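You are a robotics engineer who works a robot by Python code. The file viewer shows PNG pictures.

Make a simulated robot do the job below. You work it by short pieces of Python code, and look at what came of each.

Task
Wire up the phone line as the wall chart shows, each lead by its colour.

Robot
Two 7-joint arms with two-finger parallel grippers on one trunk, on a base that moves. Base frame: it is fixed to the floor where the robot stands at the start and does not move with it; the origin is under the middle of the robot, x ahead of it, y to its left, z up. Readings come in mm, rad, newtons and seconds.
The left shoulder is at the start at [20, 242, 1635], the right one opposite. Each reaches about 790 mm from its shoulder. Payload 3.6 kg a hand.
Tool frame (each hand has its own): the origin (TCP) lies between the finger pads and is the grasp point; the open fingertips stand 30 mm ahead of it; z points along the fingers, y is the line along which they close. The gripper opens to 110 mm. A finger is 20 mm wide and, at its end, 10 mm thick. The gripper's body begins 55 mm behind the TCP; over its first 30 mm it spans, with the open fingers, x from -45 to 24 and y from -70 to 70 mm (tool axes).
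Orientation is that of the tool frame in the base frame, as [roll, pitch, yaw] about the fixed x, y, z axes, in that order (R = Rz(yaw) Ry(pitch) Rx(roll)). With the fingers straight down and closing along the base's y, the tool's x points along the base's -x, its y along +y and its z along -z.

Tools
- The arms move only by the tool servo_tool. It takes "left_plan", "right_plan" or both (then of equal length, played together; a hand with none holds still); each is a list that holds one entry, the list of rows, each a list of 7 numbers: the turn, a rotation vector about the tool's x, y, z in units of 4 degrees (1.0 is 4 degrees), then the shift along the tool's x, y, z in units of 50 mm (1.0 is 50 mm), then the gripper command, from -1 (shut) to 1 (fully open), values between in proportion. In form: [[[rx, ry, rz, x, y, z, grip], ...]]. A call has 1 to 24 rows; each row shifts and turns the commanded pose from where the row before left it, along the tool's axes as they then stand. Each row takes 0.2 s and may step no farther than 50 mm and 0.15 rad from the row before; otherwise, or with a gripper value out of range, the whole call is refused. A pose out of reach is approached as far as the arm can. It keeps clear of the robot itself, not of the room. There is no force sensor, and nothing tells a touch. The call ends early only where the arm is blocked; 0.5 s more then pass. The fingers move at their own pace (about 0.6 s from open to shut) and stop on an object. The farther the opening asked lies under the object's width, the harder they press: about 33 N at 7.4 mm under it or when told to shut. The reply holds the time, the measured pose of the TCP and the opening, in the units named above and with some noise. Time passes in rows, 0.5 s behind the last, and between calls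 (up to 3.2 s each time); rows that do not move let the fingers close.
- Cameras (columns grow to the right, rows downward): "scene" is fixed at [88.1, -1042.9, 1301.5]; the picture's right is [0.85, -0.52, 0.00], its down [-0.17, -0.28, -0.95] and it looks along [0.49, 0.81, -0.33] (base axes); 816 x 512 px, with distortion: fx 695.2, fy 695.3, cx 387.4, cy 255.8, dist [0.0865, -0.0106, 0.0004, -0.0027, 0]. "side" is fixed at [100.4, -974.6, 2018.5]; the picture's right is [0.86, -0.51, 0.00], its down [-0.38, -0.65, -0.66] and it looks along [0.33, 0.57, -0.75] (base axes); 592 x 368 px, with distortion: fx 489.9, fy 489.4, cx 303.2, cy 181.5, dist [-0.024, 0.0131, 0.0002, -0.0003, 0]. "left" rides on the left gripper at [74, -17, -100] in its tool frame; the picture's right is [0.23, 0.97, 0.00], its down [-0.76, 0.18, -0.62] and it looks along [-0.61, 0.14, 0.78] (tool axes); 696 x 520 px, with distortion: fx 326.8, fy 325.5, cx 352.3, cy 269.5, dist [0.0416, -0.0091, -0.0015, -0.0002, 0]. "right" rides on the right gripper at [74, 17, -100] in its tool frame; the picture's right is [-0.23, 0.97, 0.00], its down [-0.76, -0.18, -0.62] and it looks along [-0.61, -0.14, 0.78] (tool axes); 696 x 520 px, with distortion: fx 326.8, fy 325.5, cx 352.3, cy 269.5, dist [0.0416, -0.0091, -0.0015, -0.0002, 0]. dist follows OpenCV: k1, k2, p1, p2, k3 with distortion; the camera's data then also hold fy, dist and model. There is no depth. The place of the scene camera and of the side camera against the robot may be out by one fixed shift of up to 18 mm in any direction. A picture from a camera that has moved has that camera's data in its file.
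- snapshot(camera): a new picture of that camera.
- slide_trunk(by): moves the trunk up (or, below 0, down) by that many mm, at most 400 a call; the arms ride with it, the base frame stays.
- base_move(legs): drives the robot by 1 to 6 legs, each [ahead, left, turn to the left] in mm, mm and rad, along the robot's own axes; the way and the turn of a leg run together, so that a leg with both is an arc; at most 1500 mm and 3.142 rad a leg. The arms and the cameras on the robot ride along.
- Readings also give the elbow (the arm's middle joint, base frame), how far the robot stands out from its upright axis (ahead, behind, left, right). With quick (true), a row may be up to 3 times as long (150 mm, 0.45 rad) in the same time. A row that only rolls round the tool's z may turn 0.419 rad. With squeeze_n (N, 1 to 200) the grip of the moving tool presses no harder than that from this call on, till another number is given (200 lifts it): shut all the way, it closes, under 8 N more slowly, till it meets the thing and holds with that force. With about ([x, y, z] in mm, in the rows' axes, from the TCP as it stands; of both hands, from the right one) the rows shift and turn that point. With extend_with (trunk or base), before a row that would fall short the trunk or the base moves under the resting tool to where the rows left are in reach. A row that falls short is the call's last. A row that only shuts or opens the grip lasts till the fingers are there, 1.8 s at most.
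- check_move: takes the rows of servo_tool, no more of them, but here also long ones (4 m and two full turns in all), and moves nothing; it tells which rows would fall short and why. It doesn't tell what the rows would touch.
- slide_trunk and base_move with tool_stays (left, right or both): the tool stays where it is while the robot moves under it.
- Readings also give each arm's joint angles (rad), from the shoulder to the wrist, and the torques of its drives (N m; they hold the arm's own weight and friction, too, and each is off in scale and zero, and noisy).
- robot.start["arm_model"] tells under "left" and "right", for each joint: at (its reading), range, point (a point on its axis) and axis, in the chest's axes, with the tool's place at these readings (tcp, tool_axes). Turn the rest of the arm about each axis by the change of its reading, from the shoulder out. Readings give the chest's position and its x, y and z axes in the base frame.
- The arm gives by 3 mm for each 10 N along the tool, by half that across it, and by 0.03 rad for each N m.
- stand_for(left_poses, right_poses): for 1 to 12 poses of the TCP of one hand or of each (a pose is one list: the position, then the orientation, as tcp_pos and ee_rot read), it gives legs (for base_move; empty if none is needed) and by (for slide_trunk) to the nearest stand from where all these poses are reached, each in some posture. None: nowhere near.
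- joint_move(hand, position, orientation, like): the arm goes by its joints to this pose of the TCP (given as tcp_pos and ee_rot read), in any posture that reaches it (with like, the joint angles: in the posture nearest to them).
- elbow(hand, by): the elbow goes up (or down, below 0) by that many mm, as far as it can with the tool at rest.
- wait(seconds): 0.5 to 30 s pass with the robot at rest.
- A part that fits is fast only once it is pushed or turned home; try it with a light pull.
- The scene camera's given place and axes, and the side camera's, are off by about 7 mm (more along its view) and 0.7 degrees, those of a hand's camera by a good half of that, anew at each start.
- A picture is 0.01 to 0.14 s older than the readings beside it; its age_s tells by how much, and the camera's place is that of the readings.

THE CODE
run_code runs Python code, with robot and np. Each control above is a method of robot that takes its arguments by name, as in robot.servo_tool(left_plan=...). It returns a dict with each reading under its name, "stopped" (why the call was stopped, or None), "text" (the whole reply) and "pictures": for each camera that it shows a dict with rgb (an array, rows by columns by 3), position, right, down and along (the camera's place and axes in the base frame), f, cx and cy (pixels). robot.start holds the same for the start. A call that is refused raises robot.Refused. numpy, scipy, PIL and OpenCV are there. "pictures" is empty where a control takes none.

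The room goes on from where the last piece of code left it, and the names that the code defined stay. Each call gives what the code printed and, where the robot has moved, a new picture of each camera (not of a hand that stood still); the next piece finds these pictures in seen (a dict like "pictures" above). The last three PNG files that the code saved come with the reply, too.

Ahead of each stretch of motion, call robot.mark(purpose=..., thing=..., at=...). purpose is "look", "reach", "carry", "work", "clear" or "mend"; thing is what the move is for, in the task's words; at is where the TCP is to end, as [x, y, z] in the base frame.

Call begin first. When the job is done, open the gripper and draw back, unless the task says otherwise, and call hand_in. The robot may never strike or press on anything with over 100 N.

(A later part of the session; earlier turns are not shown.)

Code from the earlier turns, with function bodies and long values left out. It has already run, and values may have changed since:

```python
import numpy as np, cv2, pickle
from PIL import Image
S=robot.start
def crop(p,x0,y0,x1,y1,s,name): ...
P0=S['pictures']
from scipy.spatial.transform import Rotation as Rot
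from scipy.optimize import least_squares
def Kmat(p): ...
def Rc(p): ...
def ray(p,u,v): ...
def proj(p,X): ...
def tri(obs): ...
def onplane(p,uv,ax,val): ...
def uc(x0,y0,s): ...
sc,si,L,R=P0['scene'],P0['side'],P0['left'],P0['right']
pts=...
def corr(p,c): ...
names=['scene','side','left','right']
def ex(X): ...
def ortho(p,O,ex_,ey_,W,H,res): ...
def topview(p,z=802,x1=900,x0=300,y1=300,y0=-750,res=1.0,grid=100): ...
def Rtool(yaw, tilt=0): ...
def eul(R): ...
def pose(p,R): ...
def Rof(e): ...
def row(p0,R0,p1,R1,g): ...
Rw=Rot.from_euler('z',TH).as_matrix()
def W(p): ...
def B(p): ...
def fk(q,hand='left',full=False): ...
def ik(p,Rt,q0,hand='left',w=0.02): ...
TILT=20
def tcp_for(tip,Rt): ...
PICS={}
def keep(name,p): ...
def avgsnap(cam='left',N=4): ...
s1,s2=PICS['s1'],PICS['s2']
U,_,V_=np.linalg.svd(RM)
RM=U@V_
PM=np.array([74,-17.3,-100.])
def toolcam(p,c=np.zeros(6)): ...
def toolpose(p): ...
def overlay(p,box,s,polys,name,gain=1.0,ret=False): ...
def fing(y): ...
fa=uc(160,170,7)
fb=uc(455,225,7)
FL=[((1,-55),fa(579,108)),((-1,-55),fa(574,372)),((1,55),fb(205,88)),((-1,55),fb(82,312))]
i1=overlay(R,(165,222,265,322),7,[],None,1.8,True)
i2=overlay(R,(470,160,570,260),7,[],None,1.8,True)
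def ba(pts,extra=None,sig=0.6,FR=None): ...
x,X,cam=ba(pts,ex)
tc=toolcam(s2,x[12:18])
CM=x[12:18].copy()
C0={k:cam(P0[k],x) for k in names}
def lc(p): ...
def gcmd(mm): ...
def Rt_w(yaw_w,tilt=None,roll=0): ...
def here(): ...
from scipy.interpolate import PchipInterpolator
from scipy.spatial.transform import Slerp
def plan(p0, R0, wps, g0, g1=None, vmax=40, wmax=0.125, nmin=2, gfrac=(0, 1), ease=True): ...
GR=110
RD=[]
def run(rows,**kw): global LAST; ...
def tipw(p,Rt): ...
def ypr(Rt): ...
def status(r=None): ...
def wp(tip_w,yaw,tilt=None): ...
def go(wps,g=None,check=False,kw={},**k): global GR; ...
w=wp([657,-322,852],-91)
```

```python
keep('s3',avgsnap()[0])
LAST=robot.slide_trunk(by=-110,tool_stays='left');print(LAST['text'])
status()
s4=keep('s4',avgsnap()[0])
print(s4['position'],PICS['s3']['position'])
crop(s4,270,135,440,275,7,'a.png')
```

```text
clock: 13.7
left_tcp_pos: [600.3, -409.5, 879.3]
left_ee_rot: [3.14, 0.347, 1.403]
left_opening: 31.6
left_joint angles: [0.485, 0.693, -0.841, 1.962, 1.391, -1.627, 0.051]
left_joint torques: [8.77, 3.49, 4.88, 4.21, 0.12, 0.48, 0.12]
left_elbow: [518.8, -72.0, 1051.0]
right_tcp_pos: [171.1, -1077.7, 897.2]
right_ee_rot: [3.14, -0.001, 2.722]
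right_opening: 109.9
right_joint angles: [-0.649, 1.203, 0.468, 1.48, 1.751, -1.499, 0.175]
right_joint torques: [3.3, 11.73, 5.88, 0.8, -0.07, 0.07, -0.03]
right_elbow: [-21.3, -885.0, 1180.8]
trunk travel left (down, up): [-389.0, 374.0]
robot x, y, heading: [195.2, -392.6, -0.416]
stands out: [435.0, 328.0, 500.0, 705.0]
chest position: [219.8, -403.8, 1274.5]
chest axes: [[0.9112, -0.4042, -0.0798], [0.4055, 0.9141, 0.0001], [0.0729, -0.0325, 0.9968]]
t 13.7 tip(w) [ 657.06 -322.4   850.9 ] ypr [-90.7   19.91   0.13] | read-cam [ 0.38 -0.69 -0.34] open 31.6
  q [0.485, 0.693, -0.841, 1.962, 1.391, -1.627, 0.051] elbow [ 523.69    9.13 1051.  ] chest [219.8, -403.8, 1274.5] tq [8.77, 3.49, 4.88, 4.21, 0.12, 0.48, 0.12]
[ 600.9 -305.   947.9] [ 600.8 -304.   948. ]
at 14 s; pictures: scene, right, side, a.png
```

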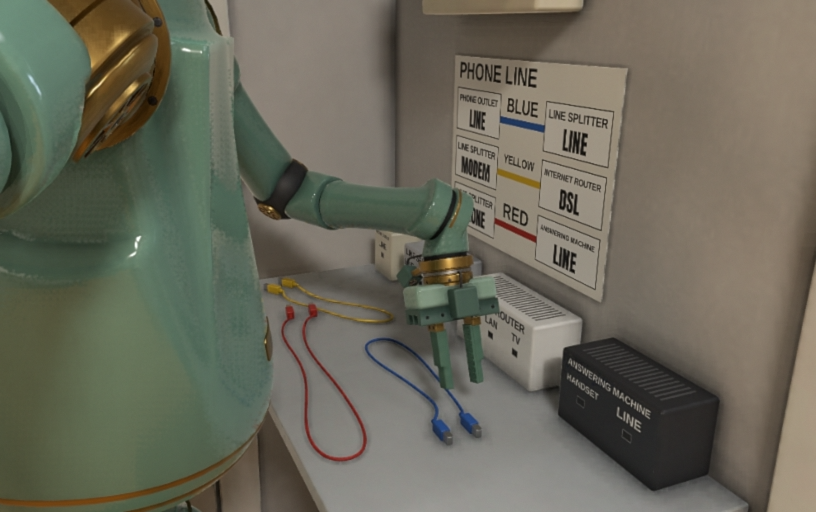

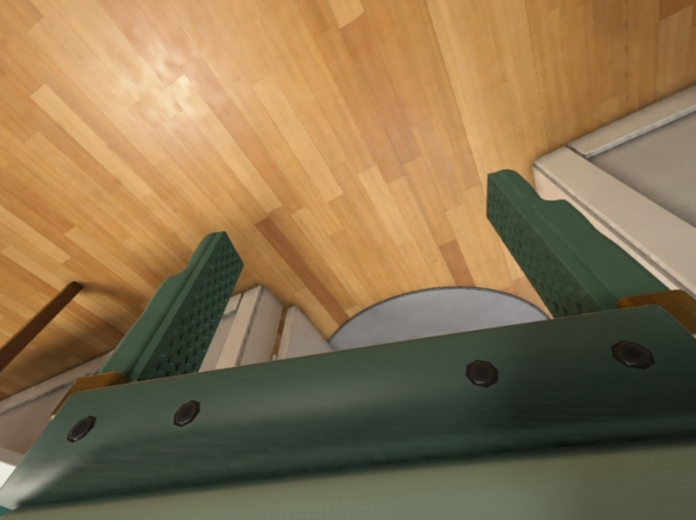

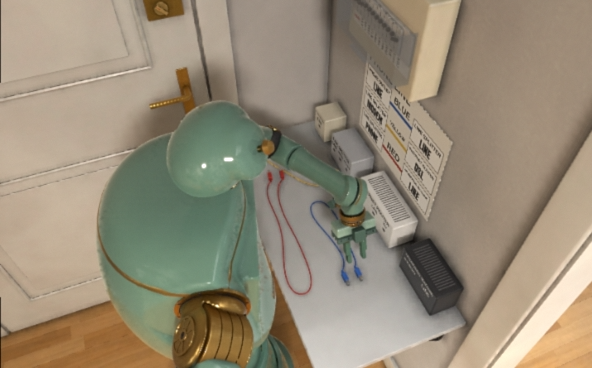

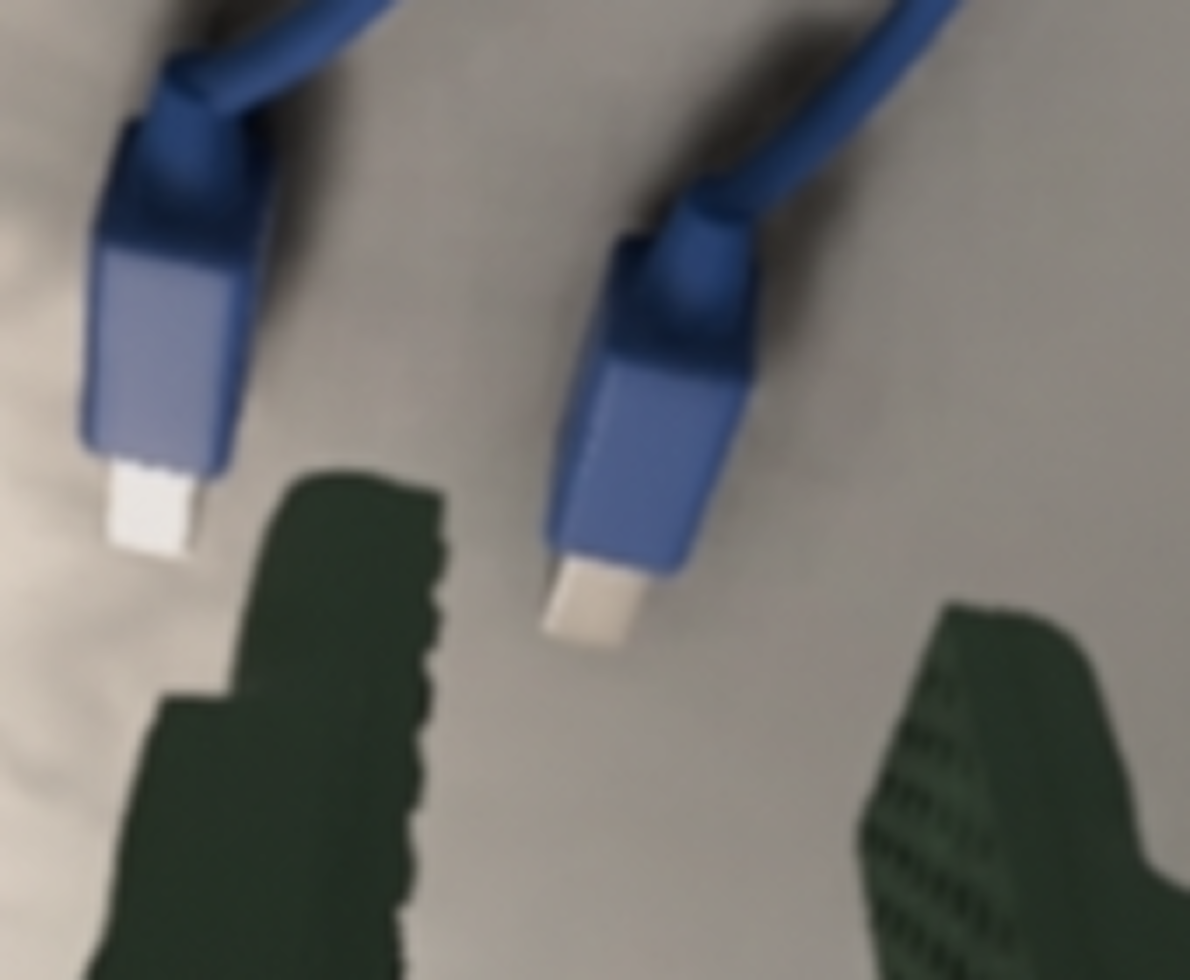

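```python
from scipy.ndimage import map_coordinates,gaussian_filter1d
from scipy.spatial import ConvexHull
def fproj(p,Xs):
    c=(np.atleast_2d(Xs)-p['position'])@np.array([p['right'],p['down'],p['along']]).T
    xn=c[:,0]/c[:,2];yn=c[:,1]/c[:,2];r2=xn**2+yn**2;k1,k2,p1,p2,k3=p['dist'];rad=1+k1*r2+k2*r2**2
    return np.c_[p['f']*(xn*rad+2*p1*xn*yn+p2*(r2+2*xn**2))+p['cx'],p['fy']*(yn*rad+p1*(r2+2*yn**2)+2*p2*xn*yn)+p['cy']],c[:,2]
def chroma(p,col):
    im=(p['rgb'].astype(float)/255)**2.2;R_,G_,B_=im[...,0],im[...,1],im[...,2]
    return {'b':B_-.9*R_,'r':R_-1.15*G_,'y':G_-1.15*B_}[col]
SG=np.array([[i,j,k] for i in(-1,1) for j in(-1,1) for k in(-1,1)],float)
def plugR(yaw,pitch=0,roll=0): return Rw@Rot.from_euler('ZYX',[yaw,-pitch,roll],degrees=True).as_matrix()
def boxpts(c,Rp,dims,rr=0): return c+(SG*(np.array(dims)/2-rr))@Rp.T
def sil_samples(p,c,Rp,dims,rr):
    P3=boxpts(c,Rp,dims,rr);uv,z=fproj(p,P3);h=ConvexHull(uv).vertices;out=[]
    for i,j in zip(h,np.roll(h,-1)):
        Lp=np.linalg.norm(uv[j]-uv[i]);m=max(1,int(Lp/2))
        for t in (np.arange(m)+.5)/m: out.append((i,j,t))
    return out
def sil_eval(p,c,Rp,dims,rr,sm):
    P3=boxpts(c,Rp,dims,rr);uv,z=fproj(p,P3);sm=np.array(sm);i=sm[:,0].astype(int);j=sm[:,1].astype(int);t=sm[:,2:3]
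    d=uv[j]-uv[i];nn=np.c_[d[:,1],-d[:,0]];nn/=np.linalg.norm(nn,axis=1)[:,None]
    q=uv[i]*(1-t)+uv[j]*t;zz=z[i]*(1-t[:,0])+z[j]*t[:,0]
    return q+nn*(rr*p['f']/zz)[:,None],nn
def edge_meas(ch,q,nn,rng=3.,thr=0.008):
    s=np.arange(-rng-2,rng+2.01,.25);out=[]
    for a,b in zip(q,nn):
        pr=map_coordinates(ch,[a[1]+s*b[1],a[0]+s*b[0]],order=3,prefilter=False)
        g=-np.gradient(pr);k=8+np.argmax(g[8:-8]);lo,hi=pr[k+8],pr[k-8]
        if hi-lo<thr or lo>0.3*hi or k in(8,len(s)-9):out.append([np.nan]*2);continue
        w_=np.clip(g[k-5:k+6],0,None)**2;out.append(a+b*(s[k-5:k+6]@w_/w_.sum()))
    return np.array(out)
def fit_blue():
    th=np.array([657,-342,-91,618,-341,-93,800,26,14,16,1.2]+list(CM))
    views=[PICS[k] for k in('s1','s2','s3','s4')];chs=[chroma(p,'b') for p in views]
    def mod(th,i):return B([th[3*i],th[3*i+1],th[6]+th[9]/2]),plugR(th[3*i+2]),th[7:10],th[10]
    FL2=FL+[((1,-15.8),uc(270,135,7)(444,493)),((1,15.8),uc(270,135,7)(946,602)),((-1,15.8),uc(270,135,7)(856,828))]
    for it,rng in enumerate([5,3,2,2]):
        ob=[]
        for p,ch in zip(views,chs):
            pc=corr(p,th[11:17])
            for i in(0,1):
                sm=sil_samples(pc,*mod(th,i));q,nn=sil_eval(pc,*mod(th,i),sm);m=edge_meas(ch,q,nn,rng);ok=~np.isnan(m[:,0])
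                if ok.sum():ob.append((p,i,np.array(sm)[ok],m[ok]))
        def f(t):
            r=[]
            for p,i,sm,m in ob:
                q,nn=sil_eval(corr(p,t[11:17]),*mod(t,i),sm);r+=list(((m-q)*nn).sum(1)/.5)
            tc=toolcam(s2,t[11:17])
            for (sx,yy),uv in FL2:r+=list((proj(tc,[sx*9.5,yy,30])-uv)/.4)
            r+=list((t[11:17]-CM)/[2,2,2,.2,.2,.2])+[(t[10]-1.2)/.3]
            return np.array(r)
        s=least_squares(f,th,loss='soft_l1');th=s.x;print(th,np.sqrt(np.mean(s.fun**2)))
    ims=[]
    for p in views:
        pc=corr(p,th[11:17]);pl=[]
        for i in(0,1):
            sm=sil_samples(pc,*mod(th,i));q,nn=sil_eval(pc,*mod(th,i),sm);pl.append((np.vstack([q,q[:1]]),(255,255,0)))
        c=np.vstack([a[0] for a in pl]).mean(0).astype(int)
        ims.append(overlay(p,(c[0]-55,c[1]-45,c[0]+55,c[1]+45),6,pl,None,1.4,True))
    Image.fromarray(np.vstack([np.hstack(ims[:2]),np.hstack(ims[2:])])).save('a.png')
    tc=toolcam(s2,th[11:17]);print([np.round(proj(tc,[sx*9.5,yy,30])-uv,1) for (sx,yy),uv in FL2],tc['position'])
    return th,FL2
thb,FL2=fit_blue()
g=lambda k:cv2.cvtColor(PICS[k]['rgb'],cv2.COLOR_RGB2GRAY)[100:200,270:420].astype('f4')
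Mw=np.eye(2,3,dtype='f4');print(cv2.findTransformECC(g('s3'),g('s4'),Mw,cv2.MOTION_TRANSLATION)[1][:,2], proj(lc(PICS['s4']),B([640,-325,808]))-proj(lc(PICS['s3']),B([640,-325,808])))
```

```text
[ 657.77 -341.49  -89.59  618.35 -341.36  -90.43  800.22   24.62   12.75   15.22    1.18   -5.37   -3.23   -1.29    0.15   -0.01   -0.43] 1.9226246682628745
[ 657.77 -341.46  -89.99  618.36 -341.57  -90.64  800.2    24.7    12.89   15.22    1.25   -5.37   -3.24   -1.3     0.15   -0.01   -0.44] 1.2399448277717604
[ 657.79 -341.51  -89.73  618.35 -341.73  -90.62  800.26   24.88   12.89   15.03    1.13   -5.31   -3.35   -1.25    0.1    -0.02   -0.52] 1.0254320762370428
[ 657.8  -341.59  -89.73  618.35 -341.85  -90.54  800.35   24.69   12.87   14.93    1.04   -5.29   -3.42   -1.25    0.07   -0.02   -0.54] 1.0472861339142905
[array([ 0.1, -0.5]), array([-0.3,  0.4]), array([0.9, 0.2]), array([ 0. , -0.6]), array([1.9, 0. ]), array([-0.7, -0.5]), array([-0.8,  0.7])] [ 76.17 -23.23 -98.84]
[-1.27 -0.86] [-1.31 -1.46]
at 14 s; pictures: a.png
```

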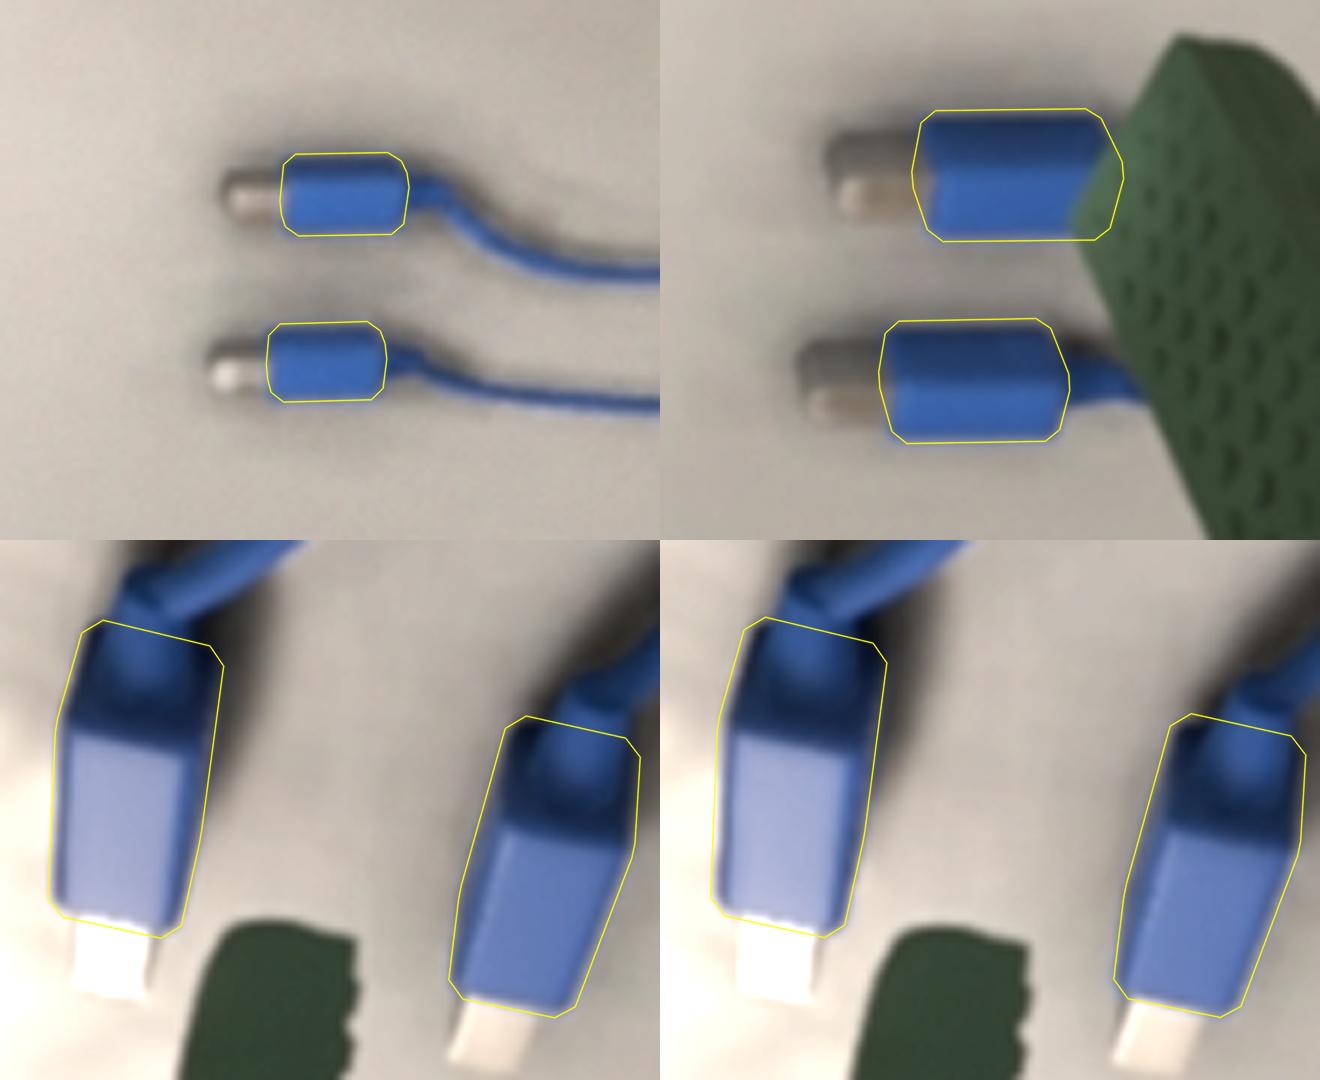

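```python
CM=thb[11:17].copy()
def face(p,b,z,a=777,half=20,res=.1,gain=1.5):
    N=int(2*half/res)
    im=ortho(p,B([a,b+half,z+half]),B([0,-1,0]),[0,0,-1],N,N,res)
    im=np.clip(im.astype(float)*gain,0,255).astype('uint8')
    for k in range(-int(half),int(half)+1,5):
        q=int((half+k)/res);cv2.line(im,(q,0),(q,14 if k==0 else 6),(255,0,0));cv2.line(im,(0,q),(14 if k==0 else 6,q),(255,0,0))
    return im
scA=dict(C0['scene']);scA['rgb']=avgsnap('scene',6)[0]['rgb']
r1_=np.hstack([face(scA,-484.4,843.3,gain=3),face(scA,-404,843,gain=3),face(C0['scene'],-259.3,843.4)])
r2_=np.hstack([face(lc(s4),-404,843,gain=4),face(lc(PICS['s2']),-132,844),face(lc(s1),-132,844)])
Image.fromarray(np.vstack([r1_,r2_])).save('a.png')
def plugpoly(p,c,Rp,dims):
    P3=boxpts(c,Rp,dims);uv,_=fproj(p,P3);idx=[0,1,3,2,0,4,5,1,5,7,3,7,6,2,6,4];return uv[idx]
ims=[]
for p in(PICS['s2'],s4,scA):
    pc=lc(p) if p is not scA else p;pl=[]
    for i in(0,1):
        Rp=plugR(thb[3*i+2]);c=B([thb[3*i],thb[3*i+1],thb[6]+thb[9]/2])
        pl.append((plugpoly(pc,c+Rp@[12.3+6.5,0,0],Rp,[13,9,11]),(255,255,0)))
    c=np.vstack([a[0] for a in pl]).mean(0).astype(int)
    ims.append(np.vstack([overlay(p,(c[0]-45,c[1]-35,c[0]+45,c[1]+35),6,q,None,1.3,True) for q in([],pl)]))
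Image.fromarray(np.hstack(ims)).save('b.png')
```

```text
at 14 s; pictures: a.png, b.png
```

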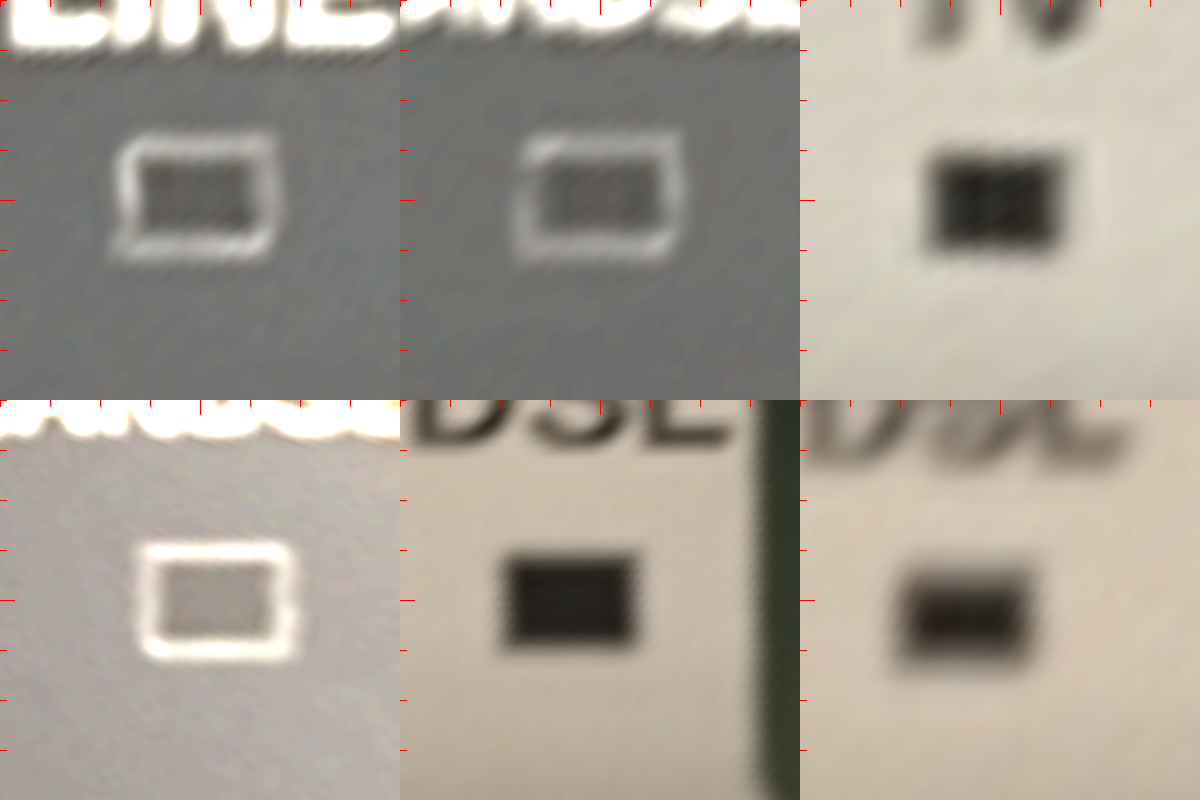

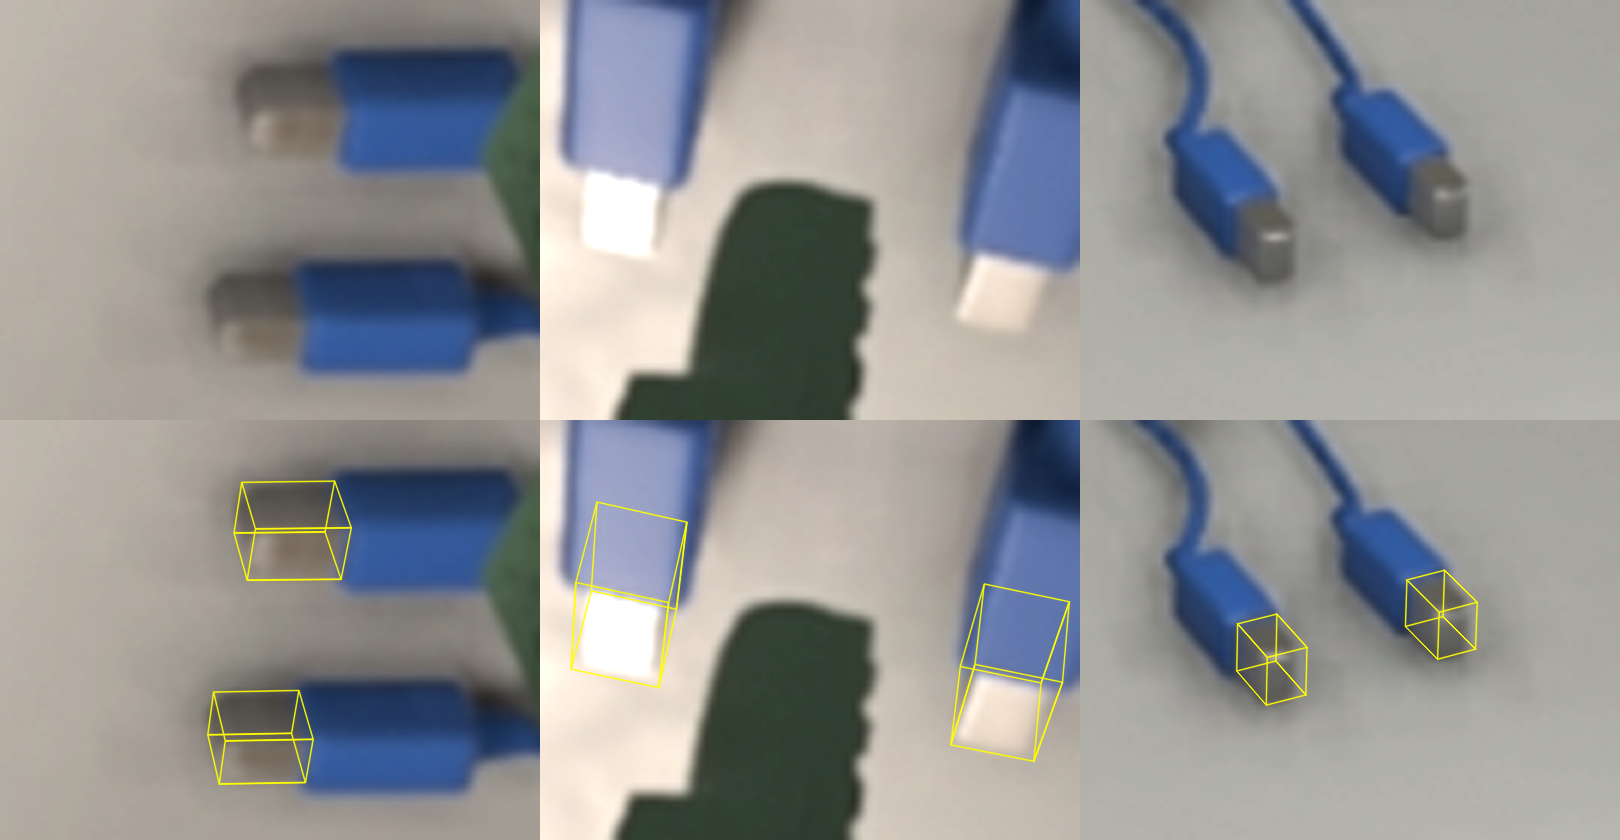

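```python
scA['rgb']=avgsnap('scene',16)[0]['rgb']
def stretch(im,lo,hi): return np.clip((im.astype(float)-lo)/(hi-lo)*255,0,255).astype('uint8')
def zoom(p,box,s,lo=0,hi=255):
    x0,y0,x1,y1=box;return stretch(cv2.resize(p['rgb'][y0:y1,x0:x1],None,fx=s,fy=s,interpolation=cv2.INTER_LANCZOS4),lo,hi)
Image.fromarray(np.hstack([zoom(scA,(425,405,490,450),12,40,170),zoom(scA,(260,275,325,320),12,30,170)])).save('a.png')
Image.fromarray(np.hstack([zoom(PICS['s2'],(415,245,480,310),12,40,160),zoom(PICS['s0'],(290,262,410,327),12,30,150)[:, :1440]])).save('b.png')
def fit_dims(views,col,c0,yaw0,z0=800.3):
    th=np.array([c0[0],c0[1],yaw0,24.7,14,14]+[0,0]*len(views));chs=[chroma(p,col) for p in views]
    mod=lambda t:(B([t[0],t[1],z0+t[5]/2]),plugR(t[2]),t[3:6],1.1)
    def cm(p,t,j):q=dict(p);q['cx']=p['cx']+t[6+2*j];q['cy']=p['cy']+t[7+2*j];return q
    for rng in(3,2,2,1.5):
        ob=[]
        for j,(p,ch) in enumerate(zip(views,chs)):
            pc=cm(p,th,j);sm=sil_samples(pc,*mod(th));q,nn=sil_eval(pc,*mod(th),sm);m=edge_meas(ch,q,nn,rng);ok=~np.isnan(m[:,0])
            if ok.sum():ob.append((j,p,np.array(sm)[ok],m[ok]))
        def f(t):
            r=list(t[6:]/1.5)
            for j,p,sm,m in ob:
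                q,nn=sil_eval(cm(p,t,j),*mod(t),sm);r+=list(((m-q)*nn).sum(1)/.4)
            return np.array(r)
        th=least_squares(f,th,loss='soft_l1').x
    return th
for k,yaw in(('y1',110),('y2',110),('r1',80),('r2',80),('b1',-90),('b2',-90)):
    vs=[scA,C0['side'],lc(PICS['s0'] if k[0]!='b' else s1)]
    print(k,fit_dims(vs,k[0],W(X[k]),yaw))
```

```text
y1 [550.62 215.76 120.6   25.21  12.13  13.65  -0.17  -0.25  -0.09   0.45  -0.15   0.41]
y2 [585.17 238.48 121.9   24.11  14.73  11.25  -0.26  -0.74  -0.23   0.36  -0.4    0.47]
r1 [546.38  93.03  81.27  25.98  14.19  14.42  -0.05  -0.24  -0.22   0.29  -0.02   0.1 ]
r2 [587.39  87.13  77.86  26.35  12.66  13.18  -0.22  -0.32  -0.19   0.34  -0.22   0.42]
b1 [ 617.86 -341.67  -89.69   24.29   14.13   14.45   -0.65   -0.32   -0.69   -0.7    -0.14    0.15]
b2 [ 657.09 -341.48  -90.39   23.76   12.98   16.09   -0.62   -0.11   -0.08   -0.9    -0.53    0.41]
at 14 s; pictures: a.png
```

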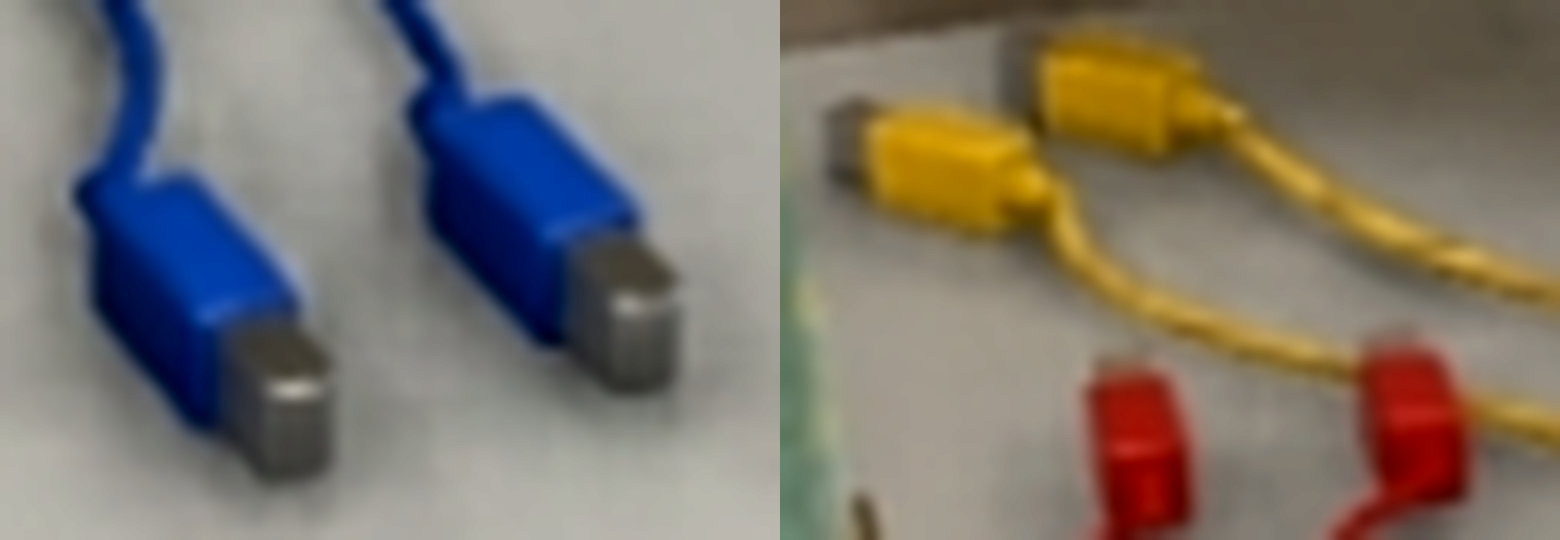

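```python
ZS=800.3;PW,PH,PL=15.2,12.5,24.6   # plug body lying flat: width, height, length
OT=22
def pl2w(pl,f,l,z):
    c,s_=np.cos(np.radians(pl[2])),np.sin(np.radians(pl[2]))
    return np.array([pl[0]+f*c-l*s_,pl[1]+f*s_+l*c,ZS+z])
def corner_wp(pl,side,xl,z,f=-2):
    # lowest inner corner of the leading finger at xl from the pivot edge, z above the shelf
    t=np.radians(TILT)
    return wp(pl2w(pl,f+9.75*np.cos(t),side*(PH/2+xl-OT/2),z+9.75*np.sin(t)),pl[2])
b2=[657.8,-341.6,-89.8]
w=corner_wp(b2,1,-4,18.5);print(tipw(*w))
robot.mark(purpose="reach",thing="blue lead's first plug",at=[float(a) for a in w[0]])
go([w],OT,vmax=14)
s5=keep('s5',avgsnap()[0])
def plugoverlay(p,pls,name,s=6,half=(75,65),gain=1.4,ret=False):
    pc=lc(p);pl=[]
    for (q,flat) in pls:
        Rp=plugR(q[2]);w_,h_=(PW,PH) if flat else (PH,PW);c=B([q[0],q[1],ZS+h_/2])
        pl.append((plugpoly(pc,c,Rp,[PL,w_,h_]),(255,255,0)))
    c=np.vstack([a[0] for a in pl]).mean(0).astype(int)
    return overlay(p,(max(c[0]-half[0],0),max(c[1]-half[1],0),c[0]+half[0],c[1]+half[1]),s,pl,name,gain,ret)
plugoverlay(s5,[(b2,0),([618.35,-341.85,-90.5],0)],'a.png',7,(90,65))
```

```text
[ 649.08 -348.79  822.13]
t 14.9 tip(w) [ 646.5  -348.98  821.29] ypr [-90.09  19.85  -0.17] | read-cam [1.19 1.56 0.32] open 21.8
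  q [0.464, 0.599, -0.885, 1.878, 1.283, -1.583, 0.042] elbow [ 515.87  -15.27 1029.4 ] chest [219.8, -403.7, 1274.5] tq [9.67, 2.42, 4.46, 5.03, 0.11, 0.29, 0.2]
at 15 s; pictures: scene, left, side, a.png
```

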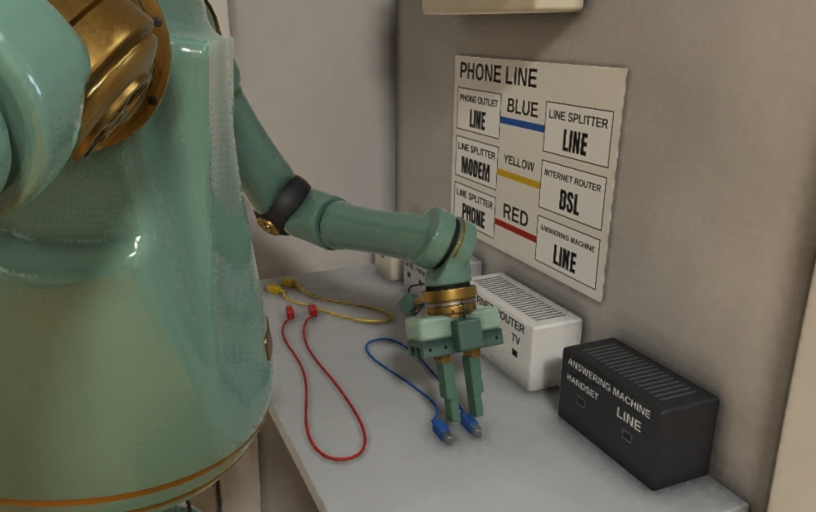

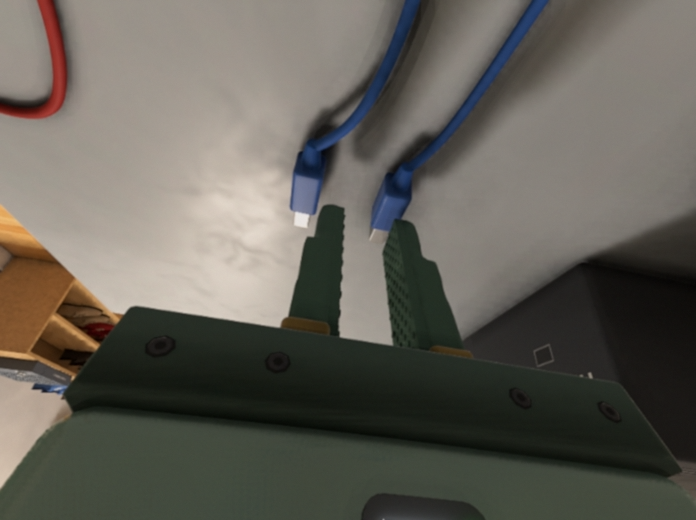

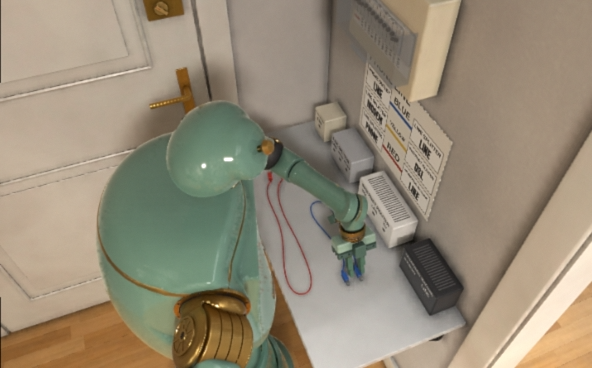

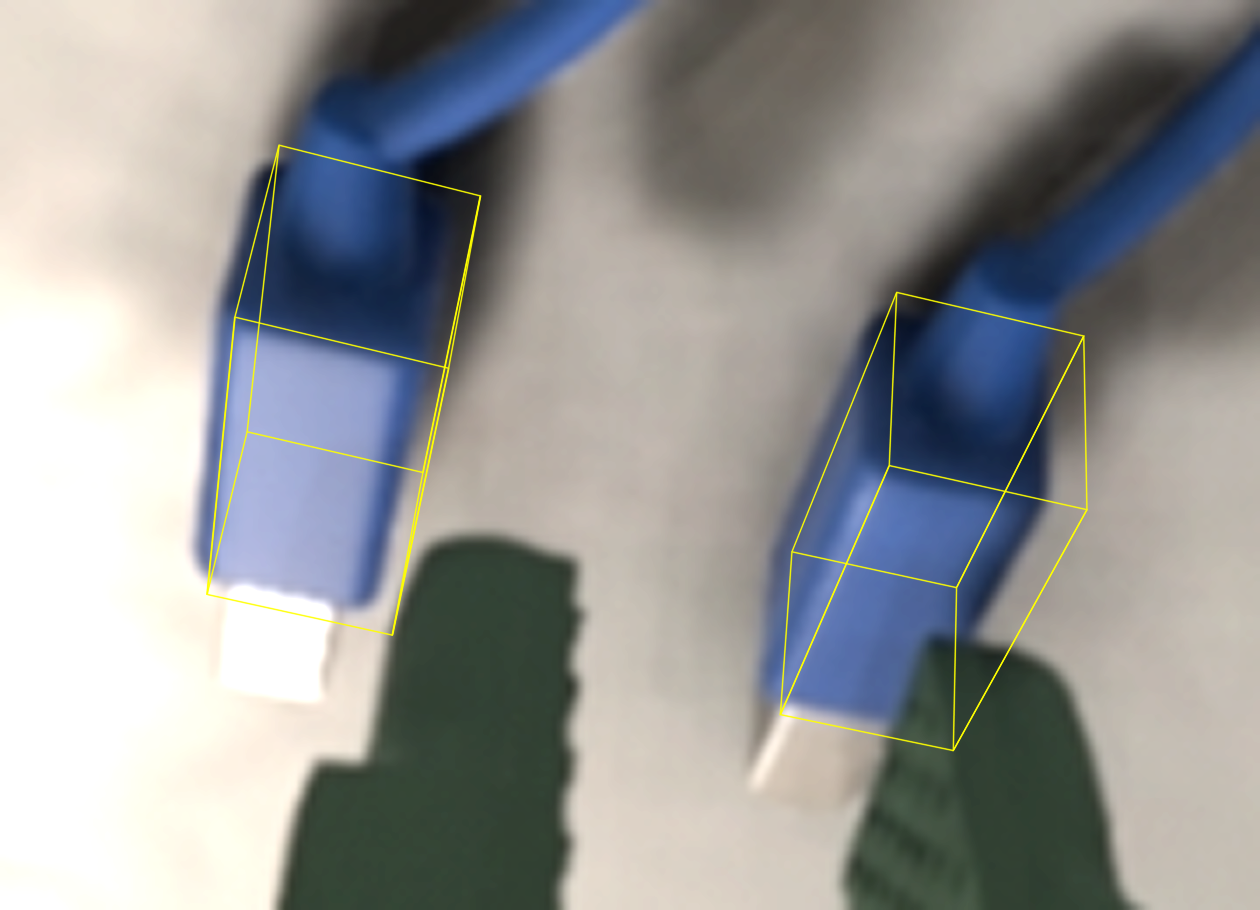

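```python
def fkw(q,cp,ca):
    A=np.array(ca,float).T;U,_,V_=np.linalg.svd(A);A=U@V_;p,Rr_=fk(q);U,_,V_=np.linalg.svd(Rr_);return np.array(cp)+A@p,A@U@V_
ca3=[[0.9137, -0.4053, -0.0282], [0.4055, 0.9141, 0.0002], [0.0257, -0.0116, 0.9996]]
ca4=[[0.9112, -0.4042, -0.0798], [0.4055, 0.9141, 0.0001], [0.0729, -0.0325, 0.9968]]
D=[('s0',S['left_joint angles'],S['chest position'],S['chest axes'],S['left_tcp_pos'],S['left_ee_rot']),
('s1',[0.161, 0.01, -0.841, 1.499, 0.761, -1.951, 1.473],[193.4, -391.1, 1635.0],[[0.914, -0.4056, 0.0005], [0.4056, 0.914, -0.0007], [-0.0002, 0.0008, 1.0]],[457.6, -496.4, 1119.0],[3.141, 0.0, 2.724]),
('s2',[0.108, -0.049, -0.75, 1.728, 0.855, -2.293, 1.592],[201.9, -396.5, 1385.0],ca3,[456.9, -497.1, 928.5],[3.141, 0.0, 2.724]),
('s3',[0.365, 0.541, -0.862, 1.562, 1.206, -1.332, -0.302],[202.3, -396.5, 1385.0],ca3,RD[0][0],RD[0][1]),
('s4',[0.485, 0.693, -0.841, 1.962, 1.391, -1.627, 0.051],[219.8, -403.8, 1274.5],ca4,RD[1][0],RD[1][1]),
('s5',LAST['left_joint angles'],LAST['chest position'],LAST['chest axes'],RD[2][0],RD[2][1])]
for k,q,cp,ca,t,e in D:
    pf,Rf=fkw(q,cp,ca);pc,Rcm=toolpose(PICS[k])
    print(k,'read-fk',W(np.array(t)-pf),'cam-fk',W(pc-pf),'rot read',np.degrees(Rot.from_matrix(Rf.T@Rof(e)).as_rotvec()),'rot cam',np.degrees(Rot.from_matrix(Rf.T@Rcm).as_rotvec()))
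print(toolpose(seen['left'])[0],toolpose(s5)[0],LAST['pictures'].keys(),[toolpose(LAST['pictures']['left'])[0]] if 'left' in LAST['pictures'] else None,LAST['left_tcp_pos'])
print(LAST['text'])
```

```text
s0 read-fk [ 2.17  0.39 -1.48] cam-fk [ 1.84  0.04 -1.86] rot read [-0.09  0.06 -0.04] rot cam [-0.09  0.04 -0.04]
s1 read-fk [-1.39  0.15 -0.72] cam-fk [-1.17 -0.71 -1.09] rot read [-0.04  0.13 -0.04] rot cam [ 0.02  0.17 -0.14]
s2 read-fk [-0.69  0.71 -1.02] cam-fk [0.99 0.05 0.37] rot read [-0.06  0.07  0.  ] rot cam [-0.06  0.09 -0.01]
s3 read-fk [-0.16 -0.15 -0.41] cam-fk [ 0.45  0.05 -0.29] rot read [-0.05  0.01 -0.17] rot cam [-0.04  0.07 -0.14]
s4 read-fk [-1.06 -0.54  0.15] cam-fk [-0.37 -1.02 -0.04] rot read [0.04 0.1  0.03] rot cam [-0.01  0.07  0.02]
s5 read-fk [-0.12 -0.81 -0.02] cam-fk [-1.67 -1.82  0.7 ] rot read [-0.1  -0.06 -0.04] rot cam [ 0.09 -0.03 -0.09]
[ 586.41 -434.76  849.51] [ 586.41 -434.76  849.51] dict_keys([]) None [588.1, -434.0, 848.8]
clock: 14.9
left_tcp_pos: [588.1, -434.0, 848.8]
left_ee_rot: [3.141, 0.347, 1.413]
left_opening: 21.8
left_joint angles: [0.464, 0.599, -0.885, 1.878, 1.283, -1.583, 0.042]
left_joint torques: [9.67, 2.42, 4.46, 5.03, 0.11, 0.29, 0.2]
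left_elbow: [507.3, -94.9, 1029.4]
right_tcp_pos: [171.1, -1077.7, 896.9]
right_ee_rot: [-3.141, -0.003, 2.725]
right_opening: 109.9
right_joint angles: [-0.649, 1.203, 0.464, 1.48, 1.751, -1.497, 0.175]
right_joint torques: [2.93, 11.7, 6.43, 0.78, -0.05, -0.02, -0.03]
right_elbow: [-24.1, -882.2, 1182.1]
left joints allow a turn about the tool's z of: [3.142, -3.316]
trunk travel left (down, up): [-389.0, 374.0]
robot x, y, heading: [195.2, -392.6, -0.416]
stands out: [433.0, 328.0, 474.0, 705.0]
chest position: [219.8, -403.7, 1274.5]
chest axes: [[0.9112, -0.4042, -0.0798], [0.4055, 0.9141, 0.0001], [0.0729, -0.0325, 0.9968]]
at 15 s; pictures: none, as the robot has not moved
```

```python
def setpose(p,pf,Rf):
    p['tp'],p['tR']=pf,Rf;p['position']=pf+Rf@PM;p['right'],p['down'],p['along']=(Rf@RM).T;return p
for k,q,cp,ca,t,e in D:setpose(PICS[k],*fkw(q,cp,ca))
def here(r=None):
    r=r or LAST;return fkw(r['left_joint angles'],r['chest position'],r['chest axes'])
def snap(name,N=4):
    q=keep(name,avgsnap('left',N)[0]);q['open']=LAST['left_opening'];return setpose(q,*here())
CMD=None
def status(r=None):
    r=r or LAST;p,Rt=here(r);RD.append((r['left_tcp_pos'],r['left_ee_rot'],p,Rt))
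    print('t',r['clock'],'tip(w)',tipw(p,Rt),'ypr',ypr(Rt),'| read-fk',W(np.array(r['left_tcp_pos'])-p),'open',r['left_opening'])
    if CMD is not None:print('  fk-cmd',tipw(p,Rt)-tipw(*CMD),ypr(Rt)-ypr(CMD[1]))
    print('  q',r['left_joint angles'],'elbow',W(r['left_elbow']).round(),'chest z',r['chest position'][2],'tq',r['left_joint torques'])
def run(rows,**kw):
    global LAST,CMD
    for i in range(0,len(rows),24):
        r=robot.servo_tool(left_plan=[rows[i:i+24]],**kw);LAST=r
        for a in rows[i:i+24]:
            CMD=(CMD[0]+CMD[1]@np.array(a[3:6])*50,CMD[1]@Rot.from_rotvec(np.array(a[:3])*np.radians(4)).as_matrix())
        bad=[l for l in r['text'].split('\n') if 'reach' in l or 'block' in l or 'short' in l]
        if r['stopped'] or bad:print('!!',r['stopped'],bad);break
    return r
def fit_blue2(keys):
    th=np.array(thb);views=[PICS[k] for k in keys];chs=[chroma(p,'b') for p in views]
    def mod(th,i):return B([th[3*i],th[3*i+1],th[6]+th[9]/2]),plugR(th[3*i+2]),th[7:10],th[10]
    for it,rng in enumerate([3,2,2]):
        ob=[]
        for p,ch in zip(views,chs):
            pc=corr(p,th[11:17])
            for i in(0,1):
                sm=sil_samples(pc,*mod(th,i));q,nn=sil_eval(pc,*mod(th,i),sm);m=edge_meas(ch,q,nn,rng);ok=~np.isnan(m[:,0])
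                if ok.sum():ob.append((p,i,np.array(sm)[ok],m[ok]))
        def f(t):
            r=[]
            for p,i,sm,m in ob:
                q,nn=sil_eval(corr(p,t[11:17]),*mod(t,i),sm);r+=list(((m-q)*nn).sum(1)/.6)
            tc=toolcam(s2,t[11:17])
            for (sx,yy),uv in FL2:r+=list((proj(tc,[sx*9.5,yy,30])-uv)/.4)
            r+=list((t[11:17]-CM)/[2,2,2,.2,.2,.2])+[(t[10]-1.2)/.3]
            return np.array(r)
        s=least_squares(f,th,loss='soft_l1');th=s.x
    print(th,np.sqrt(np.mean(s.fun**2)));return th
thb2=fit_blue2(['s1','s2','s3','s4','s5'])
CMD=here();status()
```

```text
[ 658.04 -341.26  -89.9   618.1  -340.77  -90.67  798.46   25.43   13.13   15.38    1.33   -6.32   -1.27   -2.55    0.8     0.13    0.1 ] 1.4029635880504723
t 14.9 tip(w) [ 648.22 -347.15  820.59] ypr [-90.18  19.82  -0.06] | read-fk [-0.12 -0.81 -0.02] open 21.8
  fk-cmd [0. 0. 0.] [0. 0. 0.]
  q [0.464, 0.599, -0.885, 1.878, 1.283, -1.583, 0.042] elbow [ 516.  -15. 1029.] chest z 1274.5 tq [9.67, 2.42, 4.46, 5.03, 0.11, 0.29, 0.2]
at 15 s; pictures: none, as the robot has not moved
```

```python
ZS=799.4
CM=(CM+thb2[11:17])/2
def rows_through(wps,g):
    p,Rr_=CMD;rows=[]
    gs=g if hasattr(g,'__len__') else [g]*len(wps)
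    for (p1,R1),gg in zip(wps,gs):
        rows.append(row(p,Rr_,p1,R1,gcmd(gg)));p,Rr_=p1,R1
    return rows
ARC=[(-4,15.5),(-4,13.3),(-3.6,13.1),(-.7,13.6),(2.4,13.4),(5.4,12.7),(8.2,11.8),(11,11.2),(14.8,11.2),(18.6,11.2)]
b2=[657.9,-341.4,-89.9]
wps=[corner_wp(b2,1,xl,z) for xl,z in ARC]
robot.mark(purpose="work",thing="blue lead's first plug: tip it flat",at=[float(a) for a in wps[-1][0]])
run(rows_through(wps,OT));status()
s6=snap('s6')
plugoverlay(s6,[([b2[0]+(PH+PW)/2,b2[1],b2[2]],1),([618.3,-341.3,-90.5],0)],'a.png',6,(100,75))
```

```text
t 17.2 tip(w) [ 671.64 -348.78  814.99] ypr [-89.6   20.37  -0.36] | read-fk [0.35 0.15 0.09] open 21.8
  fk-cmd [-0.12 -0.25  1.05] [ 0.3   0.37 -0.36]
  q [0.499, 0.576, -0.871, 1.782, 1.309, -1.55, -0.03] elbow [ 525.  -23. 1030.] chest z 1274.5 tq [10.21, 2.37, 4.66, 4.64, 0.11, 0.34, 0.2]
at 17 s; pictures: scene, left, side, a.png
```

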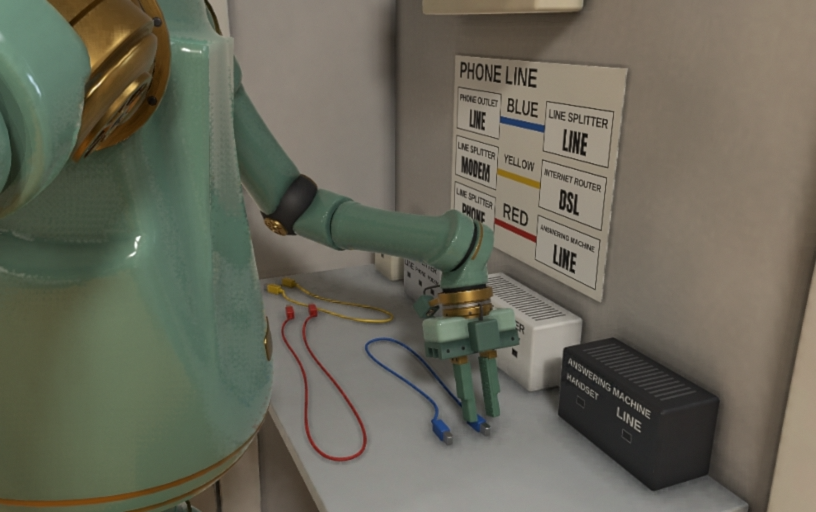

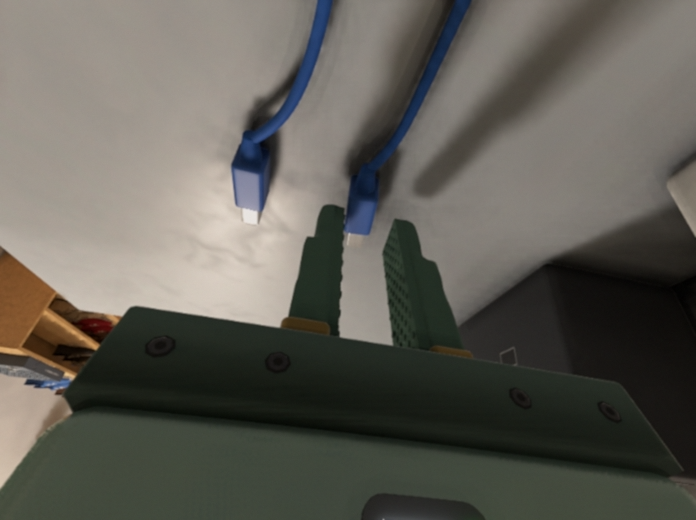

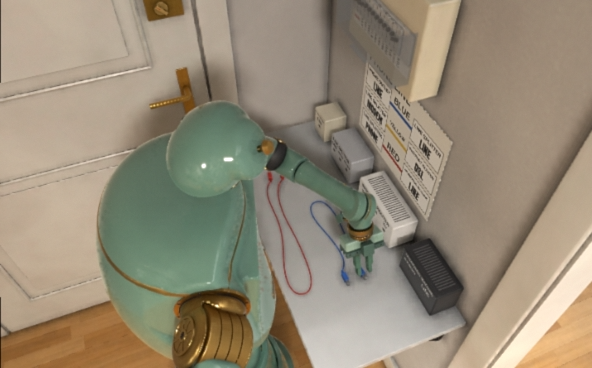

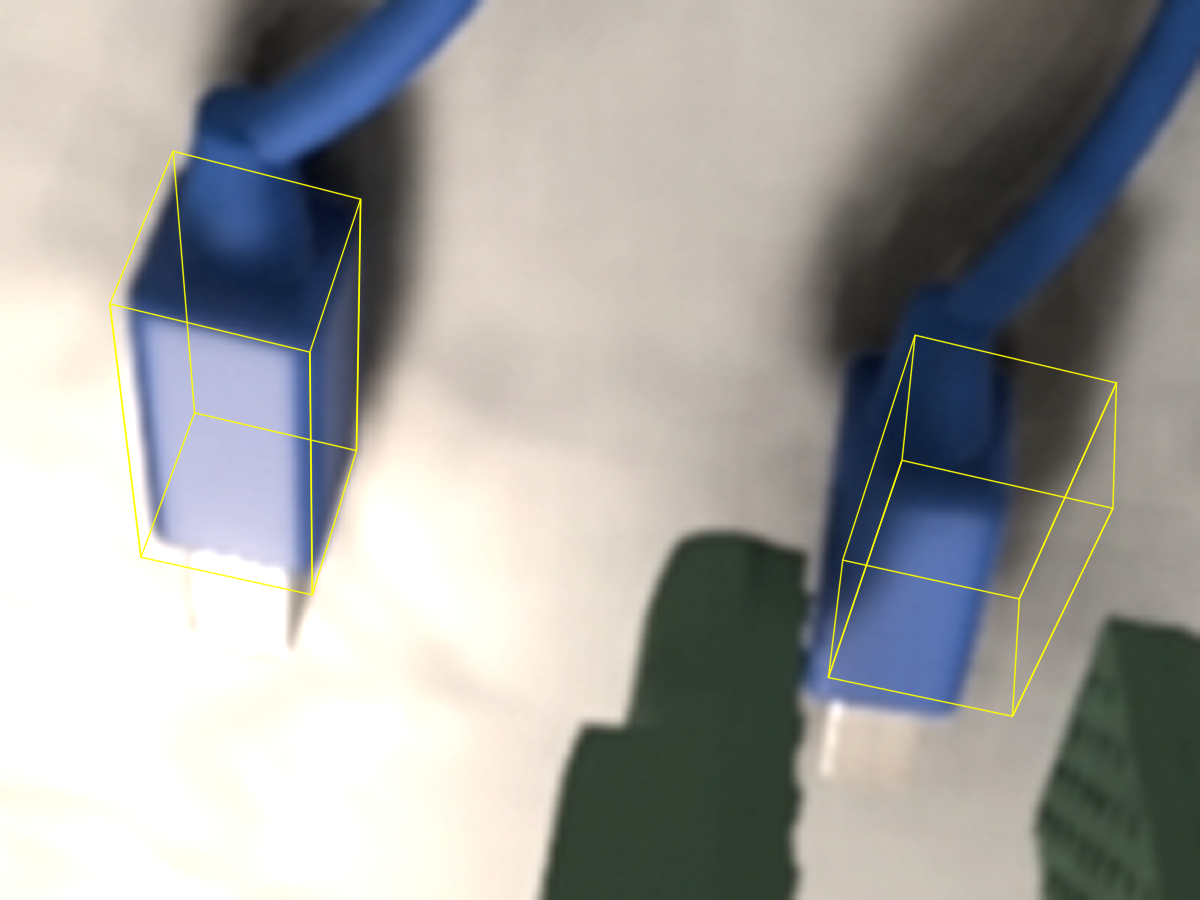

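```python
sc6=dict(C0['scene']);sc6['rgb']=avgsnap('scene',8)[0]['rgb']
Image.fromarray(np.hstack([zoom(sc6,(455,395,515,450),12,30,170),zoom(s6,(325,150,395,255),7,10,170)[:660]])).save('a.png')
def fit_plug(p,col,init,roll0=0,free_roll=True,dims=None,rngs=(5,3,2,2),show=None,free_z=False):
    # pose of a plug resting on the shelf: a,b,yaw,roll (roll 0 = flat, 90 = on its side)
    dims=dims or [PL+.4,PW+.3,PH+.4];ch=chroma(p,col);pc=lc(p) if p.get('name')=='left' else p
    def mod(t):
        r_=np.radians(t[3]);h=(dims[1]/2-1.2)*abs(np.sin(r_))+(dims[2]/2-1.2)*abs(np.cos(r_))+1.0
        return B([t[0],t[1],ZS+h+t[4]]),plugR(t[2],0,t[3]),dims,1.2
    th=np.array(list(init)+[roll0,0],float)
    for rng in rngs:
        sm=sil_samples(pc,*mod(th));q,nn=sil_eval(pc,*mod(th),sm);m=edge_meas(ch,q,nn,rng,thr=.005);ok=~np.isnan(m[:,0]);sm=np.array(sm)[ok];m=m[ok]
        def f(t):
            q,nn=sil_eval(pc,*mod(t),sm);return np.r_[((m-q)*nn).sum(1)/.5,(t[3]-roll0)/(30 if free_roll else .01),t[4]/(3 if free_z else .01)]
        s=least_squares(f,th,loss='soft_l1');th=s.x
    if show:
        c,Rp,_,_=mod(th);uv=plugpoly(pc,c,Rp,dims);c=uv.mean(0).astype(int)
        overlay(p,(max(c[0]-60,0),max(c[1]-60,0),c[0]+60,c[1]+60),6,[(uv,(255,255,0))]+[(a,(255,0,255)) for a in m],show,1.4)
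    return th,np.round(np.median(np.abs(s.fun))*.5,2),int(ok.sum()),len(ok)
for r0 in(0,30,60,90,120):print(r0,fit_plug(s6,'b',[668,-341.5,-90],r0,show='b.png' if r0==90 else None))
```

```text
0 (array([ 667.21, -343.8 ,  -85.54,    8.7 ,   -0.  ]), np.float64(0.31), 27, 76)
30 (array([ 667.45, -344.32,  -85.95,    4.23,   -0.  ]), np.float64(0.43), 33, 76)
60 (array([ 667.  , -341.65,  -83.37,   89.24,   -0.  ]), np.float64(0.17), 68, 78)
90 (array([ 667.  , -341.65,  -83.36,   89.23,   -0.  ]), np.float64(0.17), 68, 78)
120 (array([ 667.53, -341.23,  -81.05,   94.8 ,   -0.  ]), np.float64(0.34), 65, 78)
at 17 s; pictures: a.png, b.png
```

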